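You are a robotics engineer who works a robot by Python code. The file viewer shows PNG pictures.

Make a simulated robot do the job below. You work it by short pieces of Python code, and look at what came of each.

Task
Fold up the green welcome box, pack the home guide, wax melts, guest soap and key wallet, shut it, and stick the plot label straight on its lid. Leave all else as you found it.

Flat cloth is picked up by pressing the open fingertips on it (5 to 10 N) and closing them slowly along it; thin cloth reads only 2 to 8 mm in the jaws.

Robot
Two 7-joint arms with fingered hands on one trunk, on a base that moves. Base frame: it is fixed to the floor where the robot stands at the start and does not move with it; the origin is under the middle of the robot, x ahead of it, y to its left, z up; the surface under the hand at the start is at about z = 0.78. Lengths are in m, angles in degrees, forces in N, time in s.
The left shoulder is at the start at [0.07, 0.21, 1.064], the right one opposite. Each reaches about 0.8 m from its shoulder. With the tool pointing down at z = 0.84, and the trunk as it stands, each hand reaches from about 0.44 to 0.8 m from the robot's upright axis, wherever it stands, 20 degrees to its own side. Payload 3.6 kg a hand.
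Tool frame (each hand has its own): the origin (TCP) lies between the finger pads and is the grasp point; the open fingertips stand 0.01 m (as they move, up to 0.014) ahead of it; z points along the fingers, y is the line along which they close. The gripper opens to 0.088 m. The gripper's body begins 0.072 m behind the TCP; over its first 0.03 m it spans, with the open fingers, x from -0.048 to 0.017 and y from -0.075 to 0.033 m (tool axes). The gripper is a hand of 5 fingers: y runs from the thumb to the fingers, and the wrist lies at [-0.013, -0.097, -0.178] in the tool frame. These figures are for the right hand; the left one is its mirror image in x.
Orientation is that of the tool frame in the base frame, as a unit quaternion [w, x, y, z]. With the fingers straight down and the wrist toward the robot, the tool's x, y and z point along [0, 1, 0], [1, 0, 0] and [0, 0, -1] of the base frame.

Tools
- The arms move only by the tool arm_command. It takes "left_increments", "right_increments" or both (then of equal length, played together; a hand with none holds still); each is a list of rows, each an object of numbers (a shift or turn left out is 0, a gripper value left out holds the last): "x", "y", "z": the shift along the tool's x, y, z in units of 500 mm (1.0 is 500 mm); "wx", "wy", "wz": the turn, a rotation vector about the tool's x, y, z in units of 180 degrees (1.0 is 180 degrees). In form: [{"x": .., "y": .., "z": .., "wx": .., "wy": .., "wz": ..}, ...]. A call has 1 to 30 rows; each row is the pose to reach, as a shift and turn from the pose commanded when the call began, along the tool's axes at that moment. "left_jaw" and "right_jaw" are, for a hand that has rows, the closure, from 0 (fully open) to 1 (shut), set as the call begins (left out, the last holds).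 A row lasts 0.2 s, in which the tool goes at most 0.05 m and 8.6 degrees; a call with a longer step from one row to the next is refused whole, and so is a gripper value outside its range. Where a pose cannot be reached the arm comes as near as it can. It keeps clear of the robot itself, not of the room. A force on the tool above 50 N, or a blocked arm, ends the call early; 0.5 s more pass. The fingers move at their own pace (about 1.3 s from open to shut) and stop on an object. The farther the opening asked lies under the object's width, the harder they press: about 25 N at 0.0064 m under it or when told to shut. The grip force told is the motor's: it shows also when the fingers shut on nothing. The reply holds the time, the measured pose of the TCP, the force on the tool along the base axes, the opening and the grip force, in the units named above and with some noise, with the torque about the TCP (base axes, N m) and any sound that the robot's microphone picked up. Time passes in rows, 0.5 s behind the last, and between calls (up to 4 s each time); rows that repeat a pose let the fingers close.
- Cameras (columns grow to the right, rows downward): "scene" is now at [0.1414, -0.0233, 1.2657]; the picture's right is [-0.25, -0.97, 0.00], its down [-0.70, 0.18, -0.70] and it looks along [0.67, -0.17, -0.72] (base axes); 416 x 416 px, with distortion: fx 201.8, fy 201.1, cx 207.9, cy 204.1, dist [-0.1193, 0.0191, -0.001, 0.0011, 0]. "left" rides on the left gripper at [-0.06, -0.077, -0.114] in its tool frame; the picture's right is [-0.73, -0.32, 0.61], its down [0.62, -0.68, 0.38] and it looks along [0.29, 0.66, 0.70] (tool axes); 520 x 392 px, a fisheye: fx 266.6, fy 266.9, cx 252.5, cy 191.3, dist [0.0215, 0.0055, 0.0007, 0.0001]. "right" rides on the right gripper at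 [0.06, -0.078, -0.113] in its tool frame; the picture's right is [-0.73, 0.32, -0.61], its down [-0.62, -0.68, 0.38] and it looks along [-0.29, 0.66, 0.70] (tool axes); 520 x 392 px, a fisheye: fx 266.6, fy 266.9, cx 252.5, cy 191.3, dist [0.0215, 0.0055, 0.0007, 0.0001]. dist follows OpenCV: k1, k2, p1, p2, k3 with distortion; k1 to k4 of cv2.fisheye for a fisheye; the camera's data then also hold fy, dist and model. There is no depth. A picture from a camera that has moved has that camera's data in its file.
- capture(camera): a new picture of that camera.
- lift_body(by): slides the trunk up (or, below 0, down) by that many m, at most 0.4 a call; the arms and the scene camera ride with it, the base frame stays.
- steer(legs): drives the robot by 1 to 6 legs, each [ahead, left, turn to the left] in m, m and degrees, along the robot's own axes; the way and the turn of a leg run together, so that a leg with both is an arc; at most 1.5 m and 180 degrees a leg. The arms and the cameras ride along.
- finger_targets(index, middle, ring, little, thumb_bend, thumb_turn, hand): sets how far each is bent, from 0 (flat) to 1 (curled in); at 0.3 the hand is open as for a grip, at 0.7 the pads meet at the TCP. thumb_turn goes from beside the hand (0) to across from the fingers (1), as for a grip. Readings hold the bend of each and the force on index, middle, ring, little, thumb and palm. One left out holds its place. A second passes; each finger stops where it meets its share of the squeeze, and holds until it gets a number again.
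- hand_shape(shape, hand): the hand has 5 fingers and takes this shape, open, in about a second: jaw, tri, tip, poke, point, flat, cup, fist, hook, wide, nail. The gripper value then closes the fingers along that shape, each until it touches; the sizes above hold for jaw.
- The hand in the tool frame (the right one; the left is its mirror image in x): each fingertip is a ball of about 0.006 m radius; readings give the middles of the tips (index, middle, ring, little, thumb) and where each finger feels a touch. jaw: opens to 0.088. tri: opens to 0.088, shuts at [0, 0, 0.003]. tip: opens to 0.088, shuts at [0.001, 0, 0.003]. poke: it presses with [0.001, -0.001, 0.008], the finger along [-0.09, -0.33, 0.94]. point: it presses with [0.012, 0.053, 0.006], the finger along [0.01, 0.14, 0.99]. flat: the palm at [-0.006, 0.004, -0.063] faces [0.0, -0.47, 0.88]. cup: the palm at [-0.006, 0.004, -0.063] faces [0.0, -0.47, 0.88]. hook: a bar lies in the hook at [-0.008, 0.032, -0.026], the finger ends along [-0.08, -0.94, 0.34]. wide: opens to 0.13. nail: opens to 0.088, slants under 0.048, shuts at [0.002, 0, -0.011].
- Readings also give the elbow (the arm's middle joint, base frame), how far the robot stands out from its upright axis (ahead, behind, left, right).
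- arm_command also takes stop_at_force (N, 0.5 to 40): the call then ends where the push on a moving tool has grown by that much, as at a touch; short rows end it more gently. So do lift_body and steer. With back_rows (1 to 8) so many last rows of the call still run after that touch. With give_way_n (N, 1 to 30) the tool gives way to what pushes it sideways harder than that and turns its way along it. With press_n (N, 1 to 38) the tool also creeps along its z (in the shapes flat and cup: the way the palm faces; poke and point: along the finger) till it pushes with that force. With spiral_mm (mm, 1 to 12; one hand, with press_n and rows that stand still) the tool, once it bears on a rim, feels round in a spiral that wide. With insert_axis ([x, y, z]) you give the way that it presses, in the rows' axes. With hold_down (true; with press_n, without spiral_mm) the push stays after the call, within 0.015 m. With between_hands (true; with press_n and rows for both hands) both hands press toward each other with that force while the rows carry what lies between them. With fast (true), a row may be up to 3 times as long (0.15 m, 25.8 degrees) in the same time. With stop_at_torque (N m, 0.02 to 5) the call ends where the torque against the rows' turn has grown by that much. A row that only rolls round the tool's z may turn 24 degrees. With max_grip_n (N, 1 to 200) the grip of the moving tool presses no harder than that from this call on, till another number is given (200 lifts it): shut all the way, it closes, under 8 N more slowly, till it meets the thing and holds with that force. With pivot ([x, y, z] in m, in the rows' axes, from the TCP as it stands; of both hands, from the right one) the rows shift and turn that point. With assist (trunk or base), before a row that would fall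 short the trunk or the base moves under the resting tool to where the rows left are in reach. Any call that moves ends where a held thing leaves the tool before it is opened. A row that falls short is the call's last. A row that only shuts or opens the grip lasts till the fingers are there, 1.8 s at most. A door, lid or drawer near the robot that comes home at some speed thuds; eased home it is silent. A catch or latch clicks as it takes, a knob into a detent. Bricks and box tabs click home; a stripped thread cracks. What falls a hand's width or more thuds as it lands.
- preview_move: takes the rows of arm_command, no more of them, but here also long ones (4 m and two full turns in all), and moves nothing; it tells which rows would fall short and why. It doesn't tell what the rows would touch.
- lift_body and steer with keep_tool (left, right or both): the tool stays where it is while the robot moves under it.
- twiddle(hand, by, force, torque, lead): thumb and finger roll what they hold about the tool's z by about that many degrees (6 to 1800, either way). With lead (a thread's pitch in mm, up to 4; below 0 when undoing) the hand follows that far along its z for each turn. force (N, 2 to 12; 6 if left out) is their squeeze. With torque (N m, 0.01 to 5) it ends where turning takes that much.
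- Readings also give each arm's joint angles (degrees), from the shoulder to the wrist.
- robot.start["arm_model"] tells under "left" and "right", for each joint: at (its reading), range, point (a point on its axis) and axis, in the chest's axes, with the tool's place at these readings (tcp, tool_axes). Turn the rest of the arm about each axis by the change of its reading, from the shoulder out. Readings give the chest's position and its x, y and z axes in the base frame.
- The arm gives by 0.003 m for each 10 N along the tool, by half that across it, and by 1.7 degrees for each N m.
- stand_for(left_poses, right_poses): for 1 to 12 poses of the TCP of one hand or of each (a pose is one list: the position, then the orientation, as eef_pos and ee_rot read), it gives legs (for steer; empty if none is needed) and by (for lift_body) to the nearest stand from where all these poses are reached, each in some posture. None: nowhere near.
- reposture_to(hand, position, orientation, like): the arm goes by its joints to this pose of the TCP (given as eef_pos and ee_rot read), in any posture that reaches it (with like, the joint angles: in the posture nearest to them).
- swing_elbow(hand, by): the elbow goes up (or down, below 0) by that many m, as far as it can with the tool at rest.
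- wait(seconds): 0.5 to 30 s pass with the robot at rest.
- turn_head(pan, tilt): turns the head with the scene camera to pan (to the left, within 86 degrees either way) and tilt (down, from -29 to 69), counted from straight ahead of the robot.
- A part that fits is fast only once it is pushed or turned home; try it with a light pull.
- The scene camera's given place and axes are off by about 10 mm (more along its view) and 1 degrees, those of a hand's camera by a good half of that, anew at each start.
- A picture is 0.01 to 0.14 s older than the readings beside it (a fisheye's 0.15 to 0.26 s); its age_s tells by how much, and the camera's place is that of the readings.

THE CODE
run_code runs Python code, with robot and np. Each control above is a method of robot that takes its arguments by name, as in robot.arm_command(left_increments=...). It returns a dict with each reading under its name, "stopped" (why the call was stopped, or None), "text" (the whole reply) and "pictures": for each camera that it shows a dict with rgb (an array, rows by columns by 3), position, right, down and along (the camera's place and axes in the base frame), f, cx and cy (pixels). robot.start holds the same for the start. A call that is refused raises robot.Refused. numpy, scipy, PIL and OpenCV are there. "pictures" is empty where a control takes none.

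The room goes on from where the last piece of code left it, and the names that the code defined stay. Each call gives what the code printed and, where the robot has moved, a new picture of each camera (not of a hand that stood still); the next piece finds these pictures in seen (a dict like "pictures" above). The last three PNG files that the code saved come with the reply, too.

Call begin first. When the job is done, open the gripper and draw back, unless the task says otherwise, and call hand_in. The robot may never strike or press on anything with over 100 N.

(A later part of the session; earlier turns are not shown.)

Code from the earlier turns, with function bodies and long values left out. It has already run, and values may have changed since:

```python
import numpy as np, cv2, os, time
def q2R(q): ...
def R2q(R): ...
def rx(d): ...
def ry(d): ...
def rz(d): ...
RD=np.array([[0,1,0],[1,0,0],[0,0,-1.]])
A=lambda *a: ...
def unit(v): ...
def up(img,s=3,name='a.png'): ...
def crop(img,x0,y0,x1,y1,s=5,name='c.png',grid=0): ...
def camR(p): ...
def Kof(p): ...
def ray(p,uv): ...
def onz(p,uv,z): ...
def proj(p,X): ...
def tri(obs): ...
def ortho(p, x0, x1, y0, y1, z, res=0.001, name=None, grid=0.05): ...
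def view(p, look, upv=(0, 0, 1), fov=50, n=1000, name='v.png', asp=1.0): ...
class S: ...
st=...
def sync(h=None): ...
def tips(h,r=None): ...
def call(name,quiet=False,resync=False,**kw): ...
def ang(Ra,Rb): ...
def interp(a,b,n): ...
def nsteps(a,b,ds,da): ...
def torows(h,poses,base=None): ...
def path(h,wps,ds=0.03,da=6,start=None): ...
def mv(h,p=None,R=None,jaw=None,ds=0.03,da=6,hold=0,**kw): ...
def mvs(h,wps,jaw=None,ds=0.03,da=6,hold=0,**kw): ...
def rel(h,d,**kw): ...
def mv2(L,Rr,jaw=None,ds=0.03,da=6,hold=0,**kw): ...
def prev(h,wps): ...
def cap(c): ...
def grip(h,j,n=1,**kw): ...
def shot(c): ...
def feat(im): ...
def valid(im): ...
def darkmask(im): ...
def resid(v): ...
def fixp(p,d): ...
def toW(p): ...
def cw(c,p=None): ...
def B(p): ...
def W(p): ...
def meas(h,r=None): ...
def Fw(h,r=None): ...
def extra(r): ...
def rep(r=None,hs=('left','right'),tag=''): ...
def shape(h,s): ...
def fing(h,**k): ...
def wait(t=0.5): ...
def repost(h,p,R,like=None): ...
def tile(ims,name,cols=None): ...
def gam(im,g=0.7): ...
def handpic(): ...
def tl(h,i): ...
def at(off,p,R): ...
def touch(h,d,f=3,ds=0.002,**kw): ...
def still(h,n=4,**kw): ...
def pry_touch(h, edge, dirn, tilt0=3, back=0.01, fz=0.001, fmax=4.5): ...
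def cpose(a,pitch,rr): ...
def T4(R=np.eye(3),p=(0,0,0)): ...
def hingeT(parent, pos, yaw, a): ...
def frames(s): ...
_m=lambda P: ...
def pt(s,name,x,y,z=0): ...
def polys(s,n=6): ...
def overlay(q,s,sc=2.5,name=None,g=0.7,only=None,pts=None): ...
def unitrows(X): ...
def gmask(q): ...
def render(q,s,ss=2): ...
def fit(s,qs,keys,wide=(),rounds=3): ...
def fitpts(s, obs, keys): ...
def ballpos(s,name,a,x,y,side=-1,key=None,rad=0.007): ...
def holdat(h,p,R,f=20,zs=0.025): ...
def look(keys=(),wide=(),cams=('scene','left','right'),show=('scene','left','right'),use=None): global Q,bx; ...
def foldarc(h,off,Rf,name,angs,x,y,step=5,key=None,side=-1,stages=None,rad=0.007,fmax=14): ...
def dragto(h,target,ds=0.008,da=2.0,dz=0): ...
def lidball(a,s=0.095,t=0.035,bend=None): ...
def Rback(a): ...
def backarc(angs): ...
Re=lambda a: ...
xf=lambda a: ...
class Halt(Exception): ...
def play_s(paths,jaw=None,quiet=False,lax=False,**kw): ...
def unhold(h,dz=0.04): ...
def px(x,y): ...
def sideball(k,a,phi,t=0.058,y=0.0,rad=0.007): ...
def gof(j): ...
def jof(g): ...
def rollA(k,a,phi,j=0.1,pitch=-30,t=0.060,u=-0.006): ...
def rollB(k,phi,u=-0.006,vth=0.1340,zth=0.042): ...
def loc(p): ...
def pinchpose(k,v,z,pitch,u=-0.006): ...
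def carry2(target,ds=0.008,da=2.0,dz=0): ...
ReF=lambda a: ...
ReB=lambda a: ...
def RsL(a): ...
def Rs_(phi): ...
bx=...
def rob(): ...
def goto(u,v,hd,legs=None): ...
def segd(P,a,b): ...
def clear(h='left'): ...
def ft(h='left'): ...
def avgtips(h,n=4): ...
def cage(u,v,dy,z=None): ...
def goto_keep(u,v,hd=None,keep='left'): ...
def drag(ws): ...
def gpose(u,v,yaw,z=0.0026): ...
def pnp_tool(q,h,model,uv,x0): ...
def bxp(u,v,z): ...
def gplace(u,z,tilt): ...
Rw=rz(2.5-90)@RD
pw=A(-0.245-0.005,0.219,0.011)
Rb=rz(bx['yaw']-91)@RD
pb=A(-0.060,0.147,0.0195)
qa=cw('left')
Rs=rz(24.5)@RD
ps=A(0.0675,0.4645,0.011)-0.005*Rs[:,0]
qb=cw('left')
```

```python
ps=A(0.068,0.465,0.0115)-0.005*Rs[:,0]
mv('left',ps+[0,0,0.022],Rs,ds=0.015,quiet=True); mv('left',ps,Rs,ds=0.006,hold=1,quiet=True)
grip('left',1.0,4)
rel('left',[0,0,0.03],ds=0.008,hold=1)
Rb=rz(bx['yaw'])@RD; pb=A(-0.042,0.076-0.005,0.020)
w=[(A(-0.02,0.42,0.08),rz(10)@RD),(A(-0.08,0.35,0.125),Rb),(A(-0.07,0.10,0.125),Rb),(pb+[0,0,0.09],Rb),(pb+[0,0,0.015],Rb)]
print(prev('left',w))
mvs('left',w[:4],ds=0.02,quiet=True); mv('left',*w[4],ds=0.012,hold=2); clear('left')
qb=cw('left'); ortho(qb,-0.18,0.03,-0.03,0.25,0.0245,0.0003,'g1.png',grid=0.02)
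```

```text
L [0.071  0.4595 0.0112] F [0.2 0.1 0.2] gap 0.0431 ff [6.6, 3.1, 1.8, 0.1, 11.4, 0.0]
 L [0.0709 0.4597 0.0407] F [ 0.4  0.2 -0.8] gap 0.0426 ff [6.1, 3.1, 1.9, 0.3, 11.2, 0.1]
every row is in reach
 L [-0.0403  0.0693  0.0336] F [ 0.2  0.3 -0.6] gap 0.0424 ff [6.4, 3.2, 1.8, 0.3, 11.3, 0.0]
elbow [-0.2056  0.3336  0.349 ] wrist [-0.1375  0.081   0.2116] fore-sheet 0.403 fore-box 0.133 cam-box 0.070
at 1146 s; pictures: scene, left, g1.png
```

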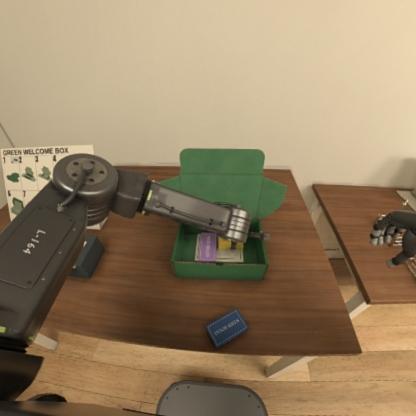

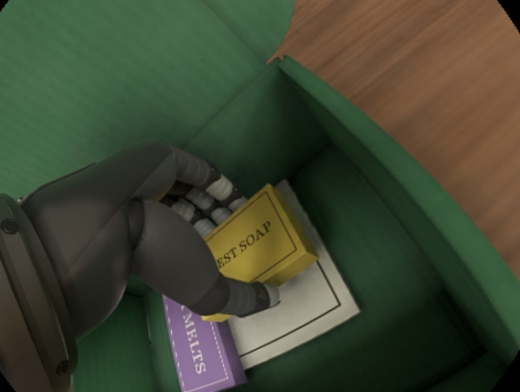

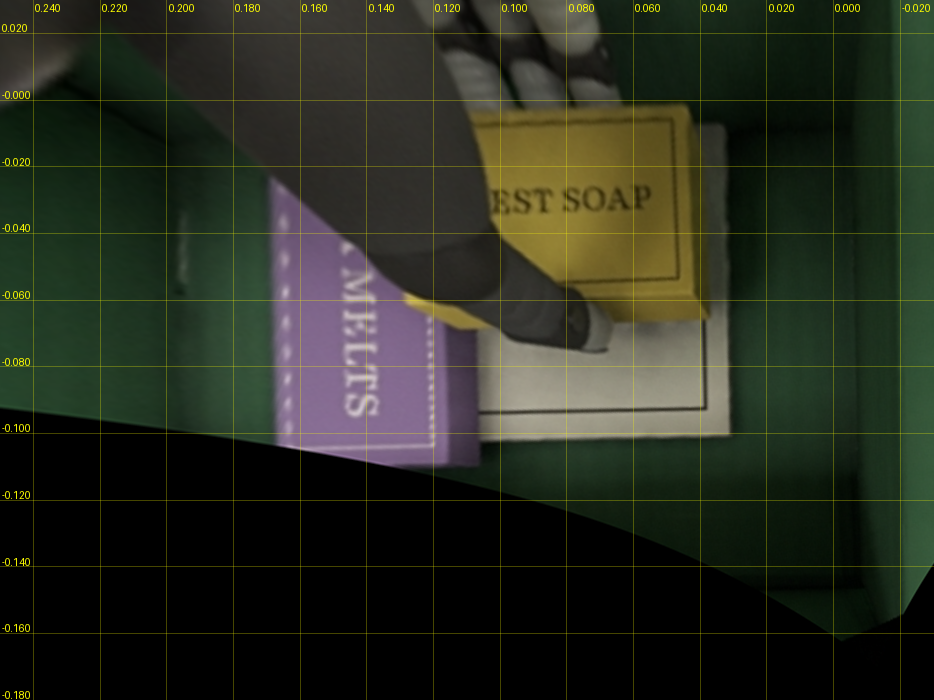

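```python
r=touch('left',[0,0,-0.02],2.0)
grip('left',0.33,4); sync('left')
rel('left',[-0.005,0,0.105],ds=0.015,quiet=True)
qb=cw('left'); ortho(qb,-0.18,0.03,-0.03,0.25,0.0245,0.0003,'g1.png',grid=0.02)
goto(-0.72,0.0,rob()[1]); rep(); clear('left')
```

```text
L [-0.0412  0.0679  0.0203] F [ 0.8 -0.6  1. ] gap 0.0425 ff [6.9, 3.4, 1.4, 0.3, 11.2, 0.1]
   >> stopped in row 10 (left hand): the force on the tool changed by as much as was asked; the commanded pose now lies on the row's line, as far along as the tool got
 L [-0.0409  0.0693  0.0218] F [0.9 0.4 0. ] gap 0.0611 ff [0.0, 0.1, 0.2, 0.0, 0.0, 0.1]
robot (array([-0.7202, -0.0028]), -0.7000000000000002)
 L [-0.1798 -0.0449  0.1254] F [-0.3  0.   0.3] gap 0.0609 ff [0.0, 0.0, 0.0, 0.1, 0.0, 0.0]
 R [-0.3561 -0.3094  0.2416] F [-0.4  0.3  0.4] gap 0.0343 ff [0.0, 0.0, 0.0, 0.0, 0.0, 0.0]
elbow [-0.3473  0.2411  0.389 ] wrist [-0.2768 -0.0341  0.3035] fore-sheet 0.575 fore-box 0.257 cam-box 0.211
at 1155 s; pictures: scene, right, left, g1.png
```

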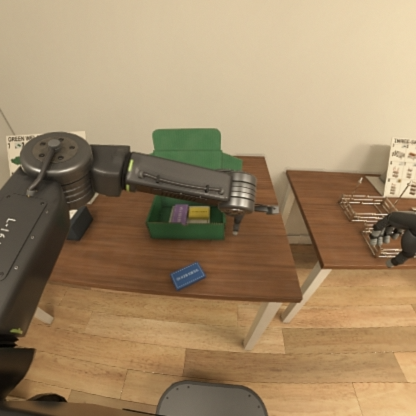

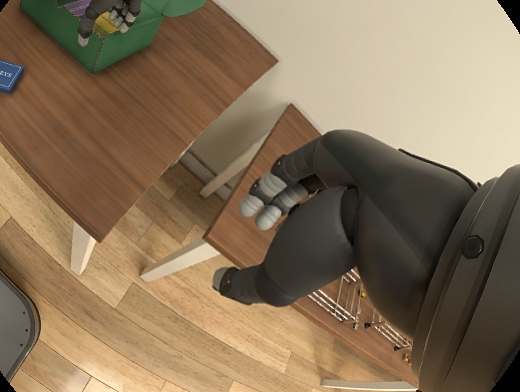

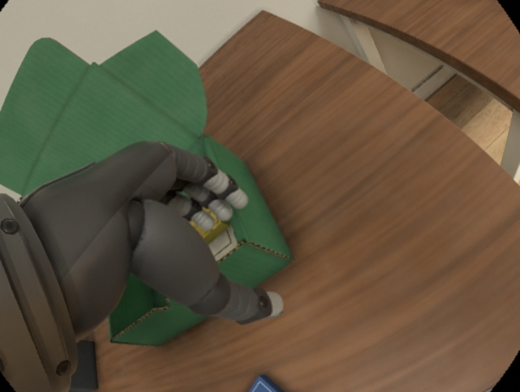

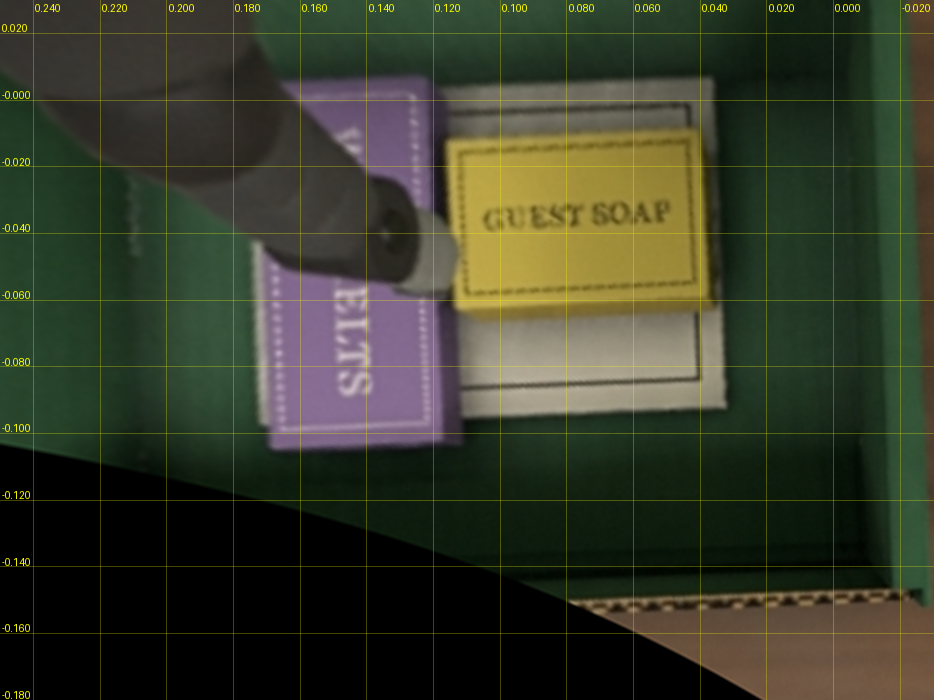

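```python
Rk=rz(31)@RD
w=[(A(-0.26,0.05,0.11),rz(20)@RD),(A(-0.295,0.08,0.055),Rk)]
print(prev('left',w+[(A(-0.287,0.085,0.011),Rk)]))
mvs('left',w,jaw=0.12,hold=3,ds=0.02); clear('left'); wait(0.5)
qb=cw('left'); ortho(qb,-0.37,-0.20,0.0,0.18,0.013,0.0002,'g2.png',grid=0.02); print(qb['position'])
look(keys=('u','v','yaw'),use=('scene','right'),show=('right',))
```

```text
every row is in reach
 L [-0.2962  0.08    0.0546] F [-0.5 -0.4  0.6] gap 0.0787 ff [0.0, 0.0, 0.0, 0.0, 0.0, 0.0]
elbow [-0.3625  0.254   0.4379] wrist [-0.3873  0.0418  0.2321] fore-sheet 0.598 fore-box 0.279 cam-box 0.201
[-0.3278 -0.0177  0.1711]
fit 2494 {'u': -0.0657, 'v': 0.11, 'yaw': 2.1}
at 1158 s; pictures: scene, left, g2.png, o_right.png
```

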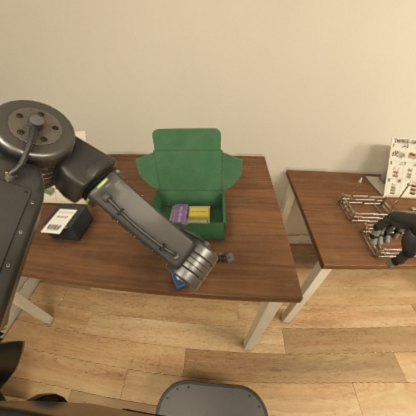

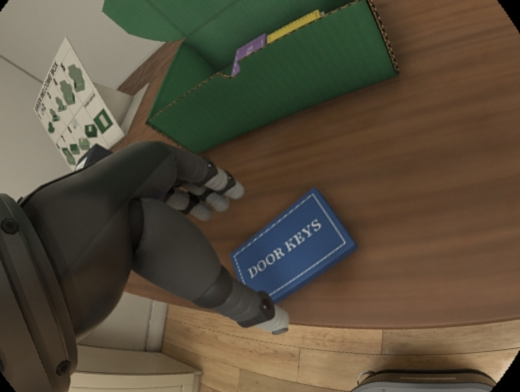

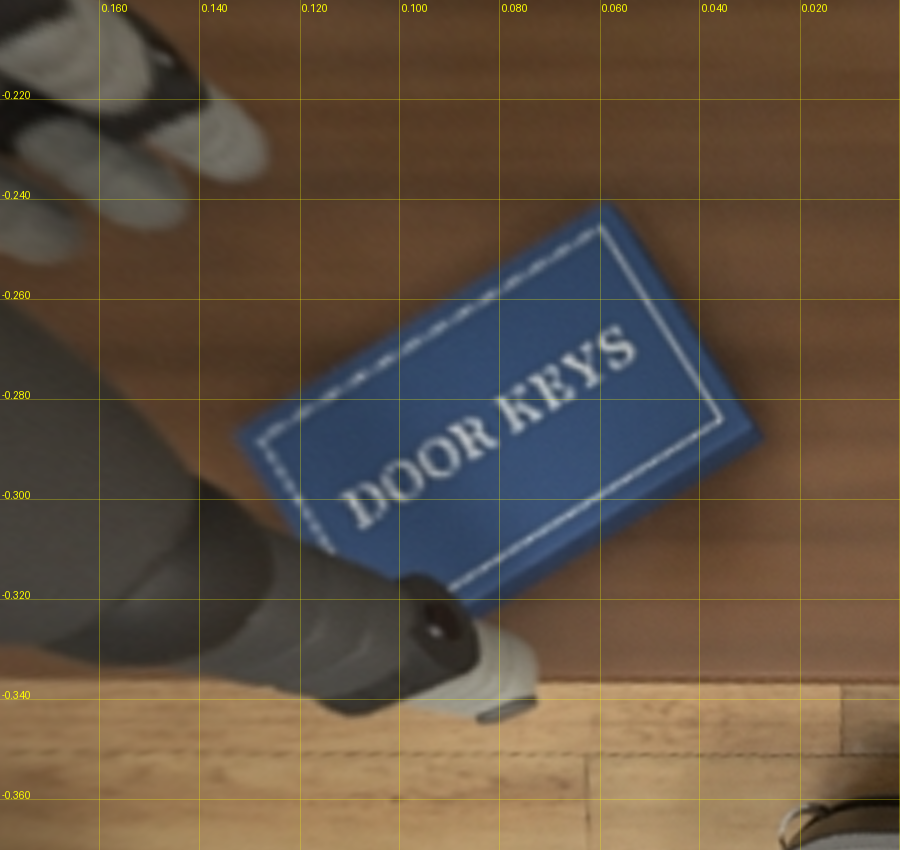

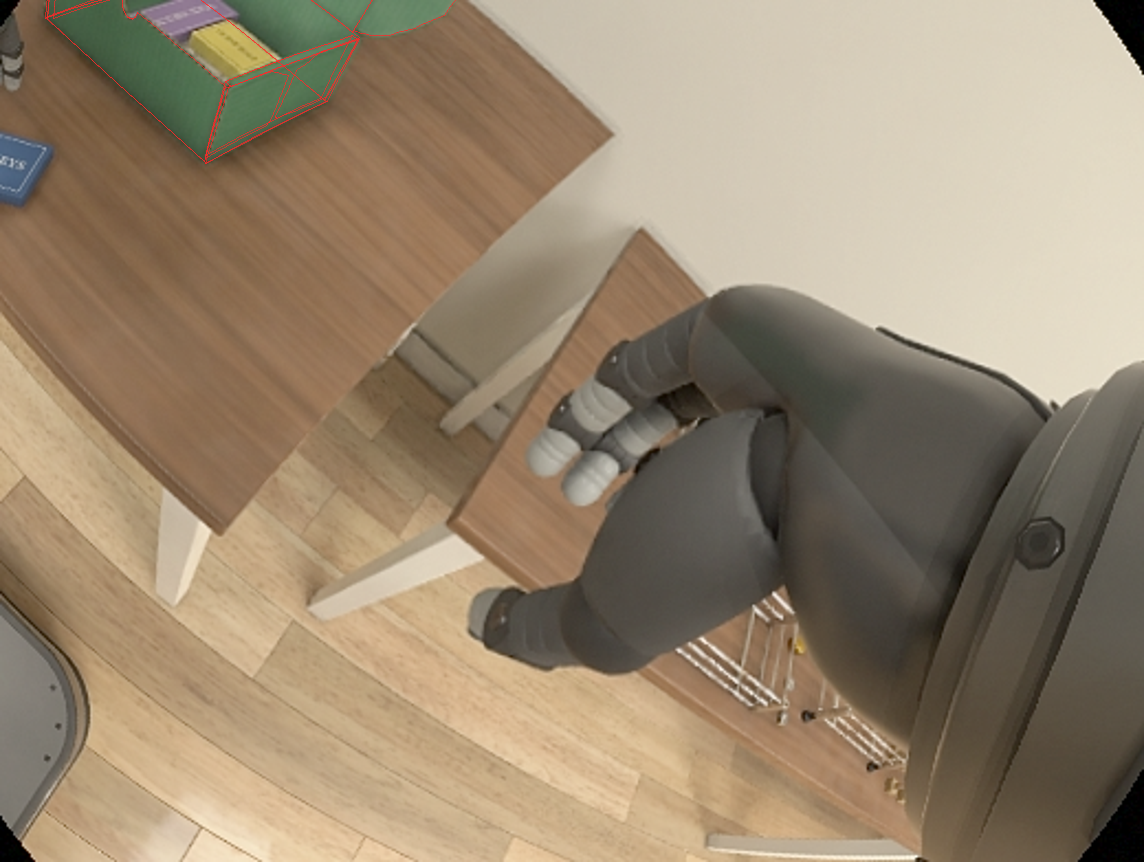

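```python
Rk=rz(31.7)@RD; pk=A(-0.285,0.0825,0.0105)-0.005*Rk[:,0]
mv('left',pk+[0,0,0.02],Rk,ds=0.015,quiet=True); mv('left',pk,Rk,ds=0.005,hold=1,quiet=True)
grip('left',1.0,4)
rel('left',[0,0,0.02],ds=0.006,hold=1)
Rb=rz(bx['yaw'])@RD; pb=bxp(0.016,0.008-0.005,0.036)
w=[(A(-0.25,0.09,0.12),rz(15)@RD),(pb+[-0.01,0,0.085],Rb),(pb+[0,0,0.013],Rb)]
print(prev('left',w))
mvs('left',w[:2],ds=0.02,quiet=True); mv('left',*w[2],ds=0.012,hold=2); clear('left')
```

```text
L [-0.2819  0.0774  0.01  ] F [-0.2 -0.2  0.7] gap 0.0501 ff [6.0, 3.5, 1.3, 0.0, 11.2, 0.0]
 L [-0.2836  0.0777  0.0318] F [ 0.3 -0.5 -0.4] gap 0.0499 ff [5.9, 3.4, 1.9, 0.0, 11.1, 0.0]
every row is in reach
 L [-0.0501  0.1131  0.0501] F [ 0.4  0.2 -0.5] gap 0.0491 ff [6.0, 3.6, 1.2, 0.0, 10.9, 0.0]
elbow [-0.3532  0.2919  0.3535] wrist [-0.148   0.1223  0.2278] fore-sheet 0.482 fore-box 0.148 cam-box 0.087
at 1169 s; pictures: scene, left
```

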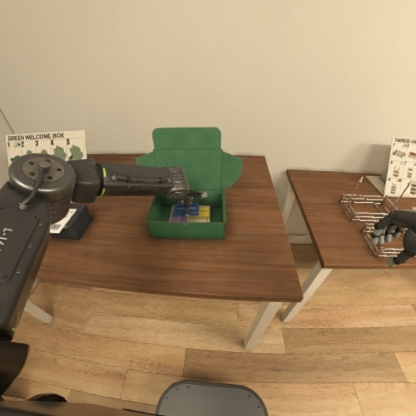

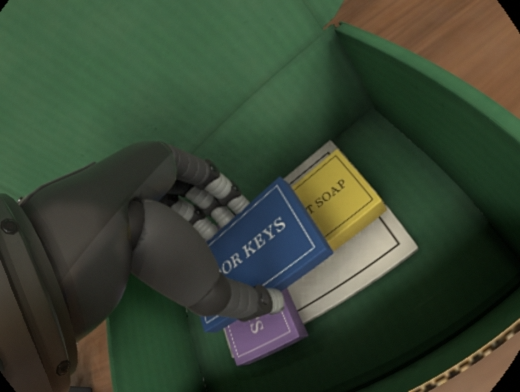

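```python
r=touch('left',[0,0,-0.02],2.0)
grip('left',0.27,4); sync('left')
rel('left',[-0.005,0,0.04],ds=0.01,quiet=True); rel('left',[-0.03,0.06,0.08],ds=0.015,quiet=True,hold=2); wait(0.5)
qb=cw('left'); ortho(qb,-0.18,0.03,-0.03,0.25,0.035,0.0003,'g1.png',grid=0.02)
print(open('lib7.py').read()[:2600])
```

```text
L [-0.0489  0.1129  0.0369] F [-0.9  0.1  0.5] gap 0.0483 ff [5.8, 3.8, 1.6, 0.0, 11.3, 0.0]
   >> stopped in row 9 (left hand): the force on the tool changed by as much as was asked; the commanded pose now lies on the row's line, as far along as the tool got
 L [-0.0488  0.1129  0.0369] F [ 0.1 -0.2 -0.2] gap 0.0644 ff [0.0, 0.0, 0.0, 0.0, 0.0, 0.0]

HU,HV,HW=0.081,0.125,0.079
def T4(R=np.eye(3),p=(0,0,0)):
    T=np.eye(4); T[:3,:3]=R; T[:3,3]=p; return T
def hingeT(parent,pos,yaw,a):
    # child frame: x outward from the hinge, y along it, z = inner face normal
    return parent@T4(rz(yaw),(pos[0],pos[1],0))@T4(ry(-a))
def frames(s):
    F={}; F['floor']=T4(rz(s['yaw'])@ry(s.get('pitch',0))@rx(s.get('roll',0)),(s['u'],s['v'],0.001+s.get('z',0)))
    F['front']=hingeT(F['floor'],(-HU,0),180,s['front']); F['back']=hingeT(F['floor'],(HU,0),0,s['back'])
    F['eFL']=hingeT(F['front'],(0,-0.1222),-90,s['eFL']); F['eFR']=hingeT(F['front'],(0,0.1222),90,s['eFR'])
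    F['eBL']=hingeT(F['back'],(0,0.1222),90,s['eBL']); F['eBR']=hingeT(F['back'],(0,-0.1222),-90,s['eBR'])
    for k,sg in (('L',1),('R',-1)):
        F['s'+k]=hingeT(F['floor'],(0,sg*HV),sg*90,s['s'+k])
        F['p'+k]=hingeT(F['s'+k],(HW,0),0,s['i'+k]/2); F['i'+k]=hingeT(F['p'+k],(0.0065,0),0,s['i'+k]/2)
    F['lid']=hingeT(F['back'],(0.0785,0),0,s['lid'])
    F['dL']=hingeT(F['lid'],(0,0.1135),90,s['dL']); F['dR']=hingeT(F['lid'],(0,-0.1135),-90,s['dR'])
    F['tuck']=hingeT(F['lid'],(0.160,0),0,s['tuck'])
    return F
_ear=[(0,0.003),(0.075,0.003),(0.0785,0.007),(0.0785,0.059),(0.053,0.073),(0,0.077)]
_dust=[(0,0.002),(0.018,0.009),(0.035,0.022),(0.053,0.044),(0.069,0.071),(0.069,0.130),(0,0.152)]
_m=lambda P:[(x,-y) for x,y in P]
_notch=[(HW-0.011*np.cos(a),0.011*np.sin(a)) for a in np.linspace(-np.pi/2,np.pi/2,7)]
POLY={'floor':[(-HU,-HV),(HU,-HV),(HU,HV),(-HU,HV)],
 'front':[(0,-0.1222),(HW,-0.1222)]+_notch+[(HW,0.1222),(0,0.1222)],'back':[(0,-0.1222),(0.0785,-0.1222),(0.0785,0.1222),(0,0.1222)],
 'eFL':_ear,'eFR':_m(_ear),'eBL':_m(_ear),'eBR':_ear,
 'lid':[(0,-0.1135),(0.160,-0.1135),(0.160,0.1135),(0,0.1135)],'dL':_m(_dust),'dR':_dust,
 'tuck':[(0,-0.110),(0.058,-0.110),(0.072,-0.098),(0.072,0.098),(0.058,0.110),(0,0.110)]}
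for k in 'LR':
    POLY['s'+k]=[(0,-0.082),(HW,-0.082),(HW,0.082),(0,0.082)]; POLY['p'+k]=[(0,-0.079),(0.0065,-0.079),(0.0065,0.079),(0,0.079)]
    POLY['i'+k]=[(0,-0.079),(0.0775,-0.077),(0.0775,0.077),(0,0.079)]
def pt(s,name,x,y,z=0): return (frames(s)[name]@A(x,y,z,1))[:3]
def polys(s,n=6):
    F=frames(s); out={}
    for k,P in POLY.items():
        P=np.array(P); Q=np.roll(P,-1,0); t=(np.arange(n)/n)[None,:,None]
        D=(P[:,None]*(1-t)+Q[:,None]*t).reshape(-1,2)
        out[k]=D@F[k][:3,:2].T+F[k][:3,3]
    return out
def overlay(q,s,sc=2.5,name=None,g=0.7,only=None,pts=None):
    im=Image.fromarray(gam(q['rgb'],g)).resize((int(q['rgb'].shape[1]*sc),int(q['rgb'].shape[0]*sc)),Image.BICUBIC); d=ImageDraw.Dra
at 1177 s; pictures: scene, left, g1.png
```

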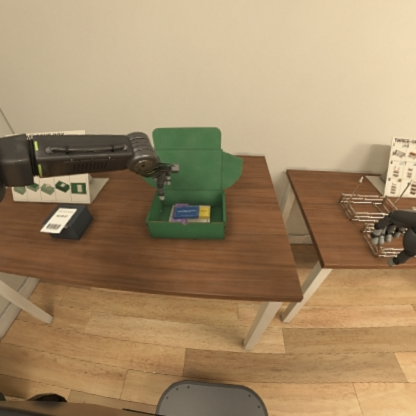

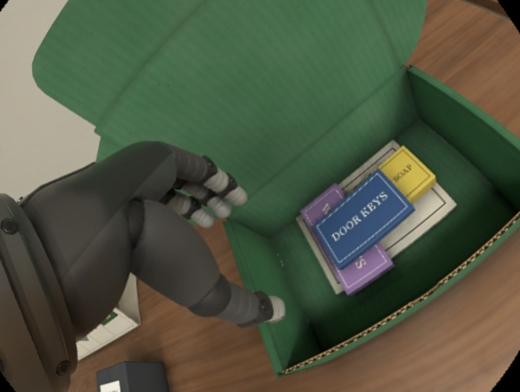

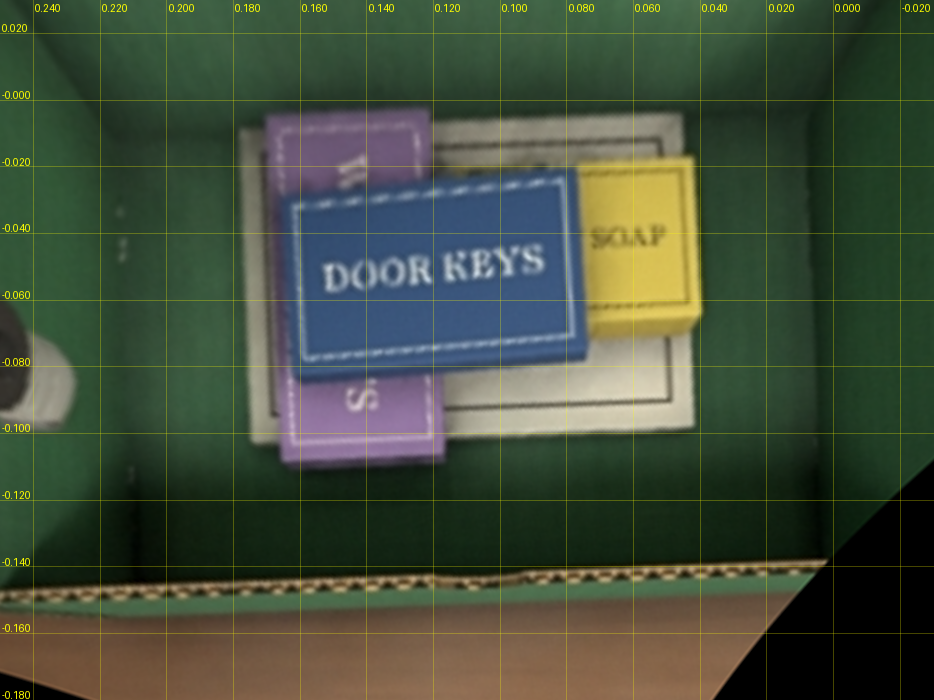

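```python
mv('left',A(-0.30,0.27,0.16),rz(-20)@ry(-35)@RD,quiet=True)
mv('right',A(-0.33,-0.16,0.22),rz(20)@ry(-20)@RD,quiet=True)
shape('left','point'); fing('left',index=0.0); shape('right','poke'); wait(1.5)
print(ft('left'),ft('right'))
look(keys=('u','v','yaw','lid','back','tuck','dL','dR'),show=('scene','left','right')); print(bx)
```

```text
!! off right [-0.0247 -0.1396  0.0228] 24.7
 R [-0.3547 -0.2996  0.2428] F [ 0.1 -0.6 -0.4] gap 0.0343 ff [0.0, 0.0, 0.1, 0.0, 0.1, 0.0]
   >> right hand out of reach, approached as far as the arm can: row 1 (row 1: joint 4, 6 at its end (1 is at the shoulder); short by 0.016 m and 3.0 degrees)
Traceback (most recent call last):
  File "code148", line 2, in <module>
    mv('right',A(-0.33,-0.16,0.22),rz(20)@ry(-20)@RD,quiet=True)
    ~~^^^^^^^^^^^^^^^^^^^^^^^^^^^^^^^^^^^^^^^^^^^^^^^^^^^^^^^^^^
Halt: move did not go as planned
at 1181 s; pictures: scene, right, left
```

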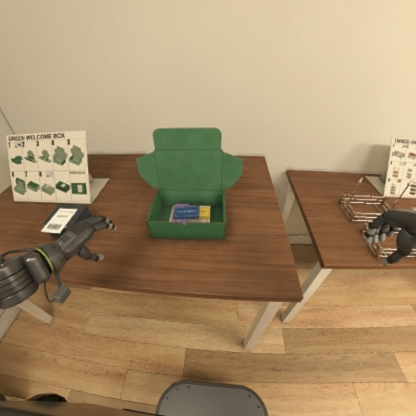

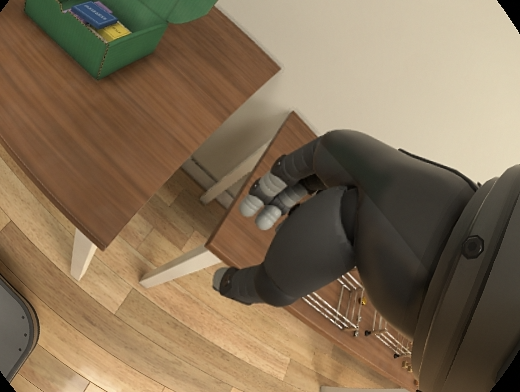

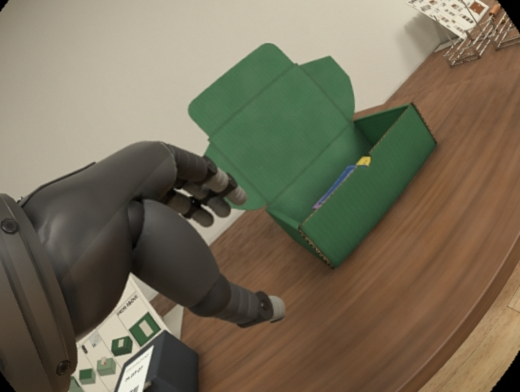

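```python
sync(); print(st.cmd['right'],st.r['right_joint angles'])
w=[(A(-0.25,-0.27,0.24),rz(10)@ry(-10)@RD),(A(-0.21,-0.14,0.22),rz(20)@ry(-15)@RD)]
print(prev('right',w))
mvs('right',w,quiet=True)
shape('left','point'); fing('left',index=0.0); shape('right','poke'); wait(1.5)
print(ft('left'),ft('right'))
look(keys=('u','v','yaw','lid','back','tuck','dL','dR'),show=('scene','left','right')); print(bx)
```

```text
(array([-0.3547, -0.2996,  0.2428]), array([[-0.0742,  0.9971,  0.0156],
       [ 0.9972,  0.0742,  0.0013],
       [ 0.0001,  0.0156, -0.9999]])) [126.6, 94.0, -102.3, 143.8, 80.9, -79.8, 46.7]
every row is in reach
[[-0.0084  0.0714 -0.0109]
 [ 0.0078 -0.0068 -0.048 ]
 [ 0.0217 -0.0081 -0.0523]
 [ 0.0309 -0.0083 -0.0557]
 [-0.0151  0.0259 -0.0216]] [[ 0.0021  0.0006  0.0013]
 [-0.0068 -0.004  -0.0401]
 [-0.0207 -0.0063 -0.0475]
 [-0.0319 -0.0084 -0.051 ]
 [ 0.0056 -0.0013 -0.035 ]]
fit 4247 {'u': -0.0667, 'v': 0.11, 'yaw': 2.3, 'lid': -0.2, 'back': 87.0, 'tuck': -2.0, 'dL': -0.5, 'dR': 5.2}
{'u': -0.06674999999999999, 'v': 0.11, 'yaw': 2.3125, 'front': 88.78147395773718, 'back': 87.0, 'eFL': 90, 'eFR': 90, 'eBL': 90, 'eBR': 90, 'sL': 90, 'sR': 90, 'iL': 180, 'iR': 180, 'lid': -0.25, 'dL': -0.5, 'dR': 5.25, 'tuck': -2.0, 'pitch': 0, 'roll': 0, 'z': 0}
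at 1189 s; pictures: scene, right, left, o_scene.png, o_left.png, o_right.png
```

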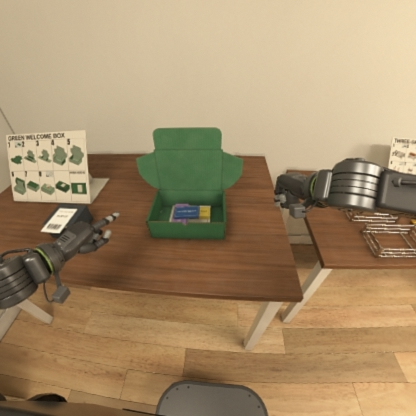

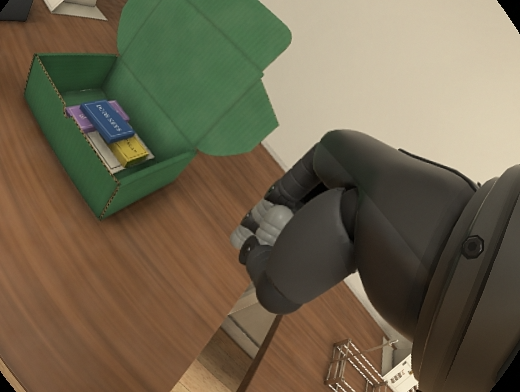

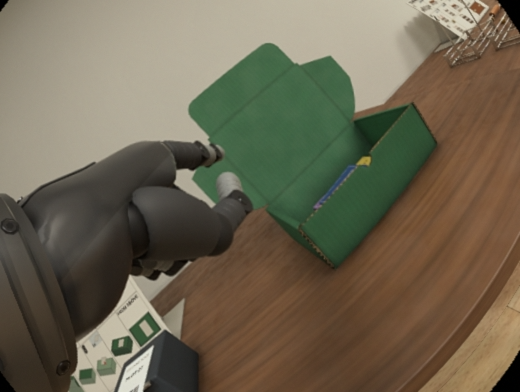

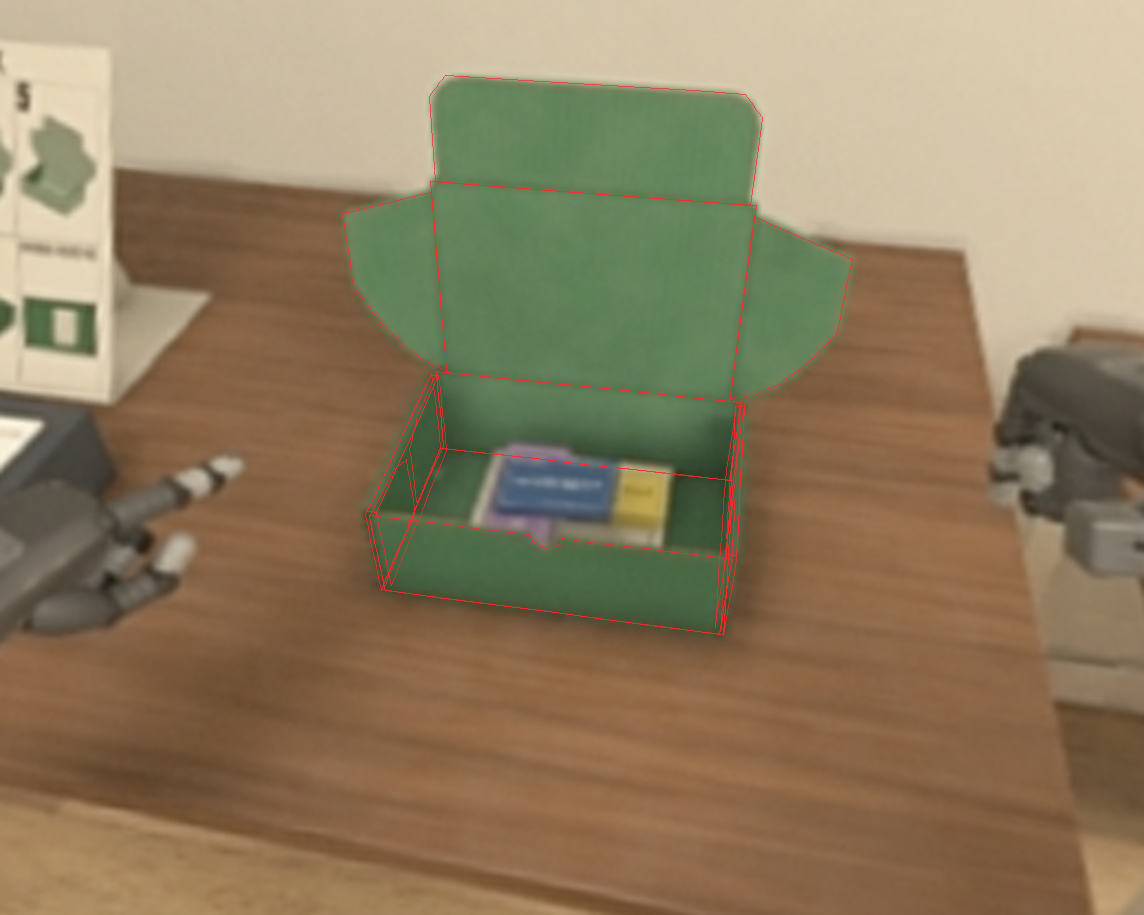

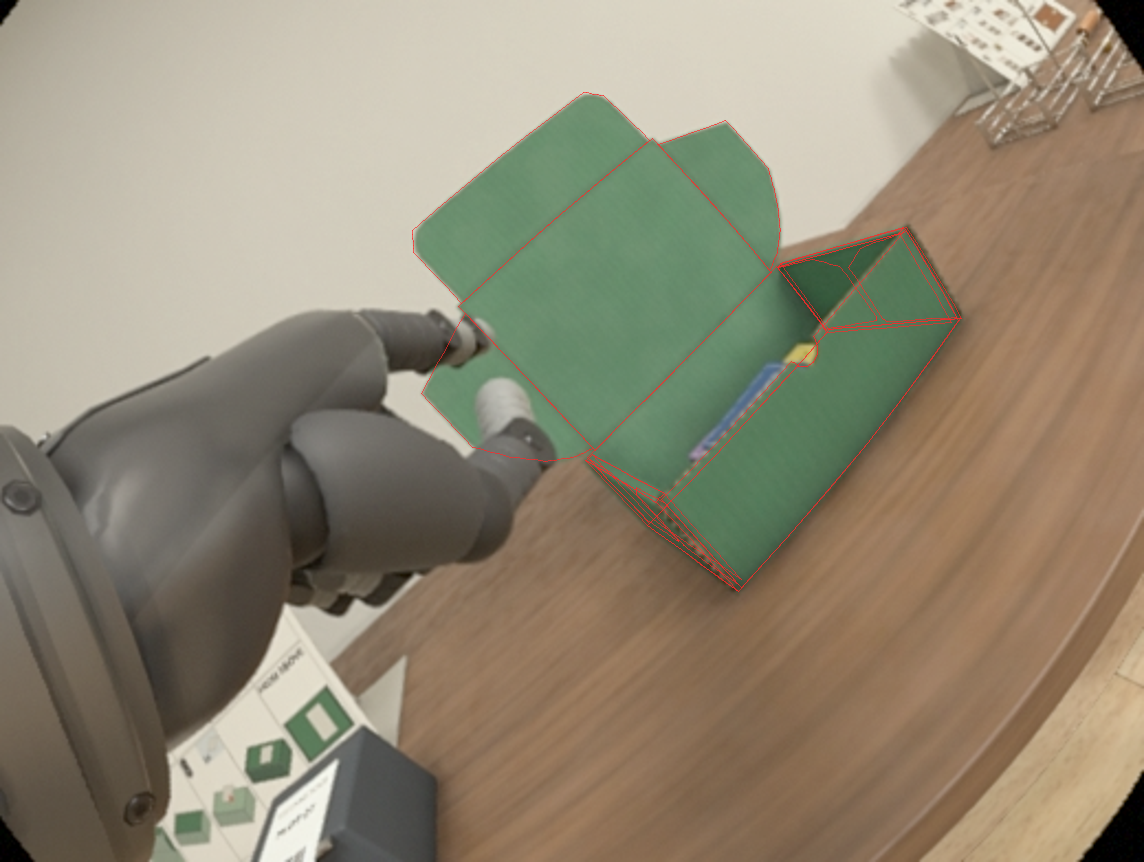

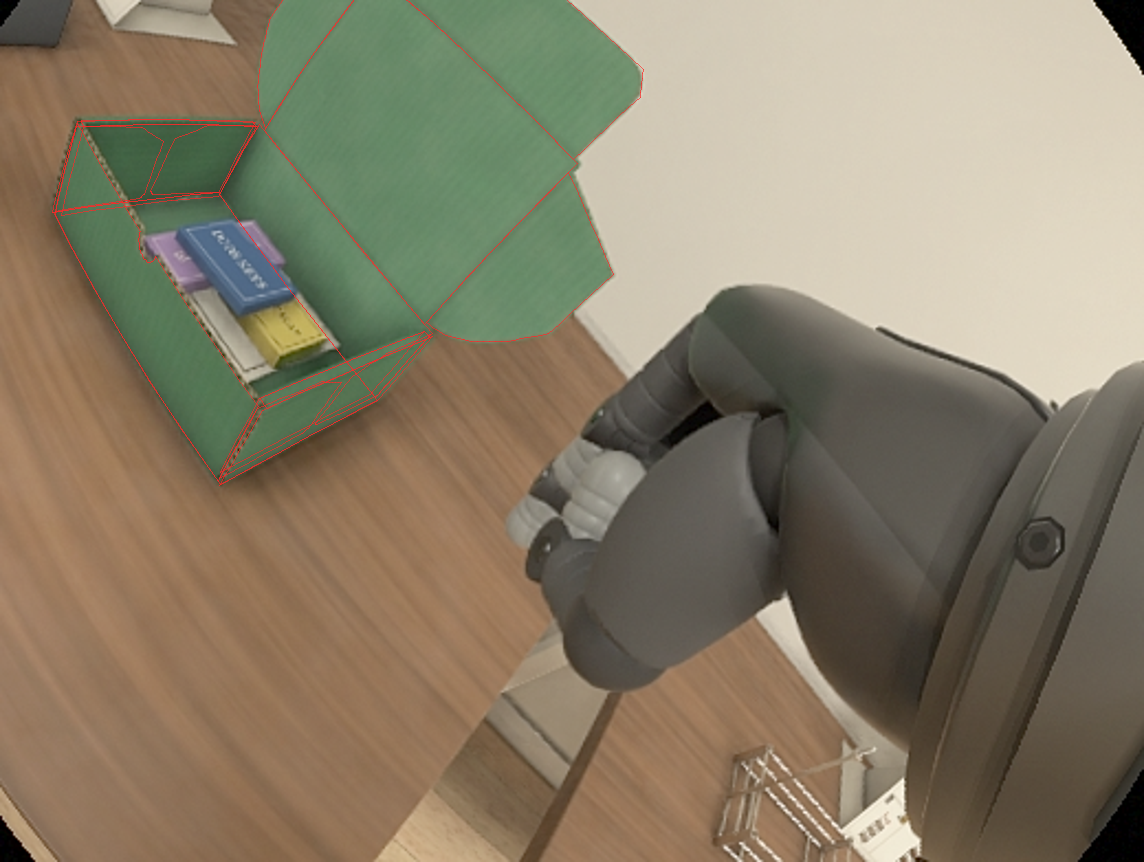

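```python
fing('left',index=0.0,thumb_bend=0.9); call('lift_body',by=0.06,resync=True); goto(-0.605,0.10,rob()[1]); wait(1); print(ft('left'),st.r['left_bend']); rep()
il=ft('left')[0].copy(); pk=A(0.002,0.0005,0.0015)
bx['tuck']=-2; LA=22
RA=rz(bx['yaw']-20)@ry(-55)@RD; RB=rz(bx['yaw']+25)@ry(-8)@RD
pA=ballpos(bx,'lid',LA,0.135,0.035,side=1); print('A',pA,at(il,pA,RA)[0])
def pB(lid,tuck,x=0.058,y=0.03): return ballpos({**bx,'lid':lid},'tuck',tuck,x,y,side=-1)
Bw=[pB(0,-2)+[-0.08,0,0.05],pB(0,-2)+[0.012,0,0.045],pB(0,-2)+[0.012,0,0],pB(LA,0),pB(LA,50),pB(LA,100)]
print(np.array(Bw))
print(prev('right',[at(pk,p,RB) for p in Bw])); print(prev('left',[at(il,pA+[-0.06,0.03,0],RA),at(il,pA,RA)]))
```

```text
robot (array([-0.6048,  0.0998]), -0.5)
[[-0.0084  0.0714 -0.0109]
 [ 0.0078 -0.0068 -0.048 ]
 [ 0.0217 -0.0081 -0.0523]
 [ 0.0309 -0.0083 -0.0557]
 [-0.0171  0.0224 -0.0192]] [0.09, 1.0, 1.0, 0.99, 0.94, 0.85]
 L [-0.185   0.3752  0.2178] F [ 0.4 -0.2 -0.2] gap 0.0359 ff [0.1, 0.1, 0.0, 0.0, 0.0, 0.1]
 R [-0.0937 -0.0341  0.2802] F [-0.4 -0.4 -0.4] gap 0.0 ff [0.1, 0.0, 0.0, 0.0, 0.0, 0.0]
A [-0.0337  0.1464  0.2048] [-0.0616  0.1641  0.14  ]
[[-0.0425  0.1442  0.3463]
 [ 0.0495  0.1442  0.3413]
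 [ 0.0495  0.1442  0.2963]
 [-0.0472  0.1408  0.2878]
 [-0.0866  0.1392  0.258 ]
 [-0.089   0.1391  0.2087]]
every row is in reach
every row is in reach
at 1194 s; pictures: scene, right, left
```

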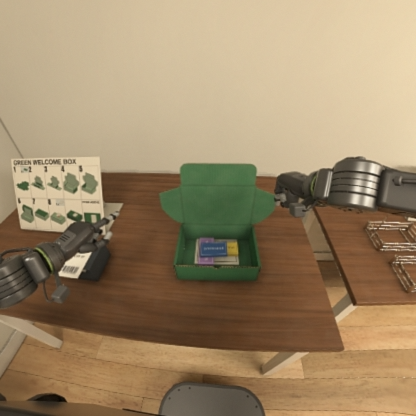

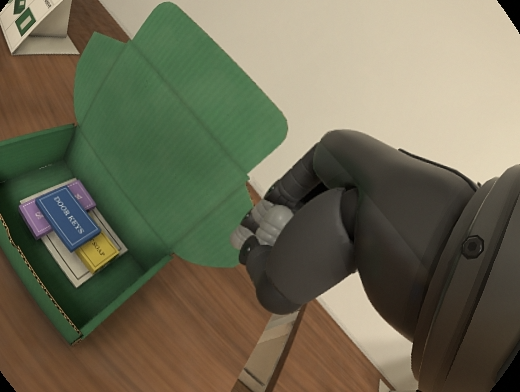

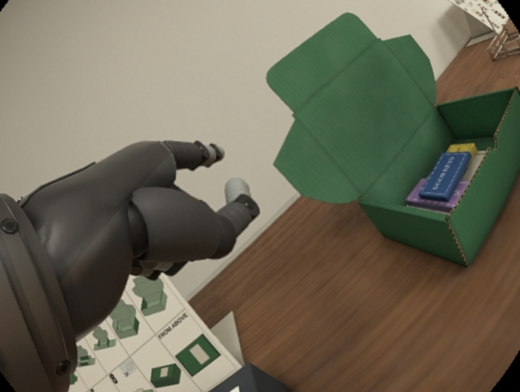

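```python
still('left',1,max_grip_n=200,quiet=True); still('right',1,max_grip_n=200,quiet=True)
fing('left',index=0.25); wait(0.5); fing('left',index=0.0); wait(2); print(ft('left')[0],st.r['left_bend'])
il=ft('left')[0].copy()
LA=20; RA=rz(bx['yaw']-20)@ry(-58)@RD
pA=ballpos(bx,'lid',LA,0.130,0.035,side=1)
mvs('left',[at(il,pA+[-0.08,0.10,0.04],RA),at(il,pA+[-0.02,0.0,0.0],RA),at(il,pA,RA)],hold=1); clear('left')
mvs('right',[at(pk,A(-0.10,0.02,0.35),RB),at(pk,Bw[0],RB),at(pk,Bw[1],RB)],quiet=True); mv('right',*at(pk,Bw[2],RB),ds=0.012,hold=2)
look(show=('scene','left','right'))
```

```text
[-0.0098  0.0812 -0.021 ] [0.0, 1.0, 1.0, 0.99, 0.95, 0.85]
 L [-0.0515  0.1617  0.1237] F [-1.  -0.5 -1.1] gap 0.0459 ff [0.1, 0.0, 0.0, 0.0, 0.1, 0.1]
elbow [-0.313   0.489   0.2693] wrist [-0.2406  0.2349  0.1362] fore-sheet 0.388 fore-box 0.103 cam-box 0.064
 R [0.0479 0.1393 0.2976] F [ 0.5  0.2 -0.3] gap 0.0 ff [0.1, 0.1, 0.0, 0.0, 0.0, 0.1]
at 1207 s; pictures: scene, right, left, o_scene.png, o_left.png, o_right.png
```

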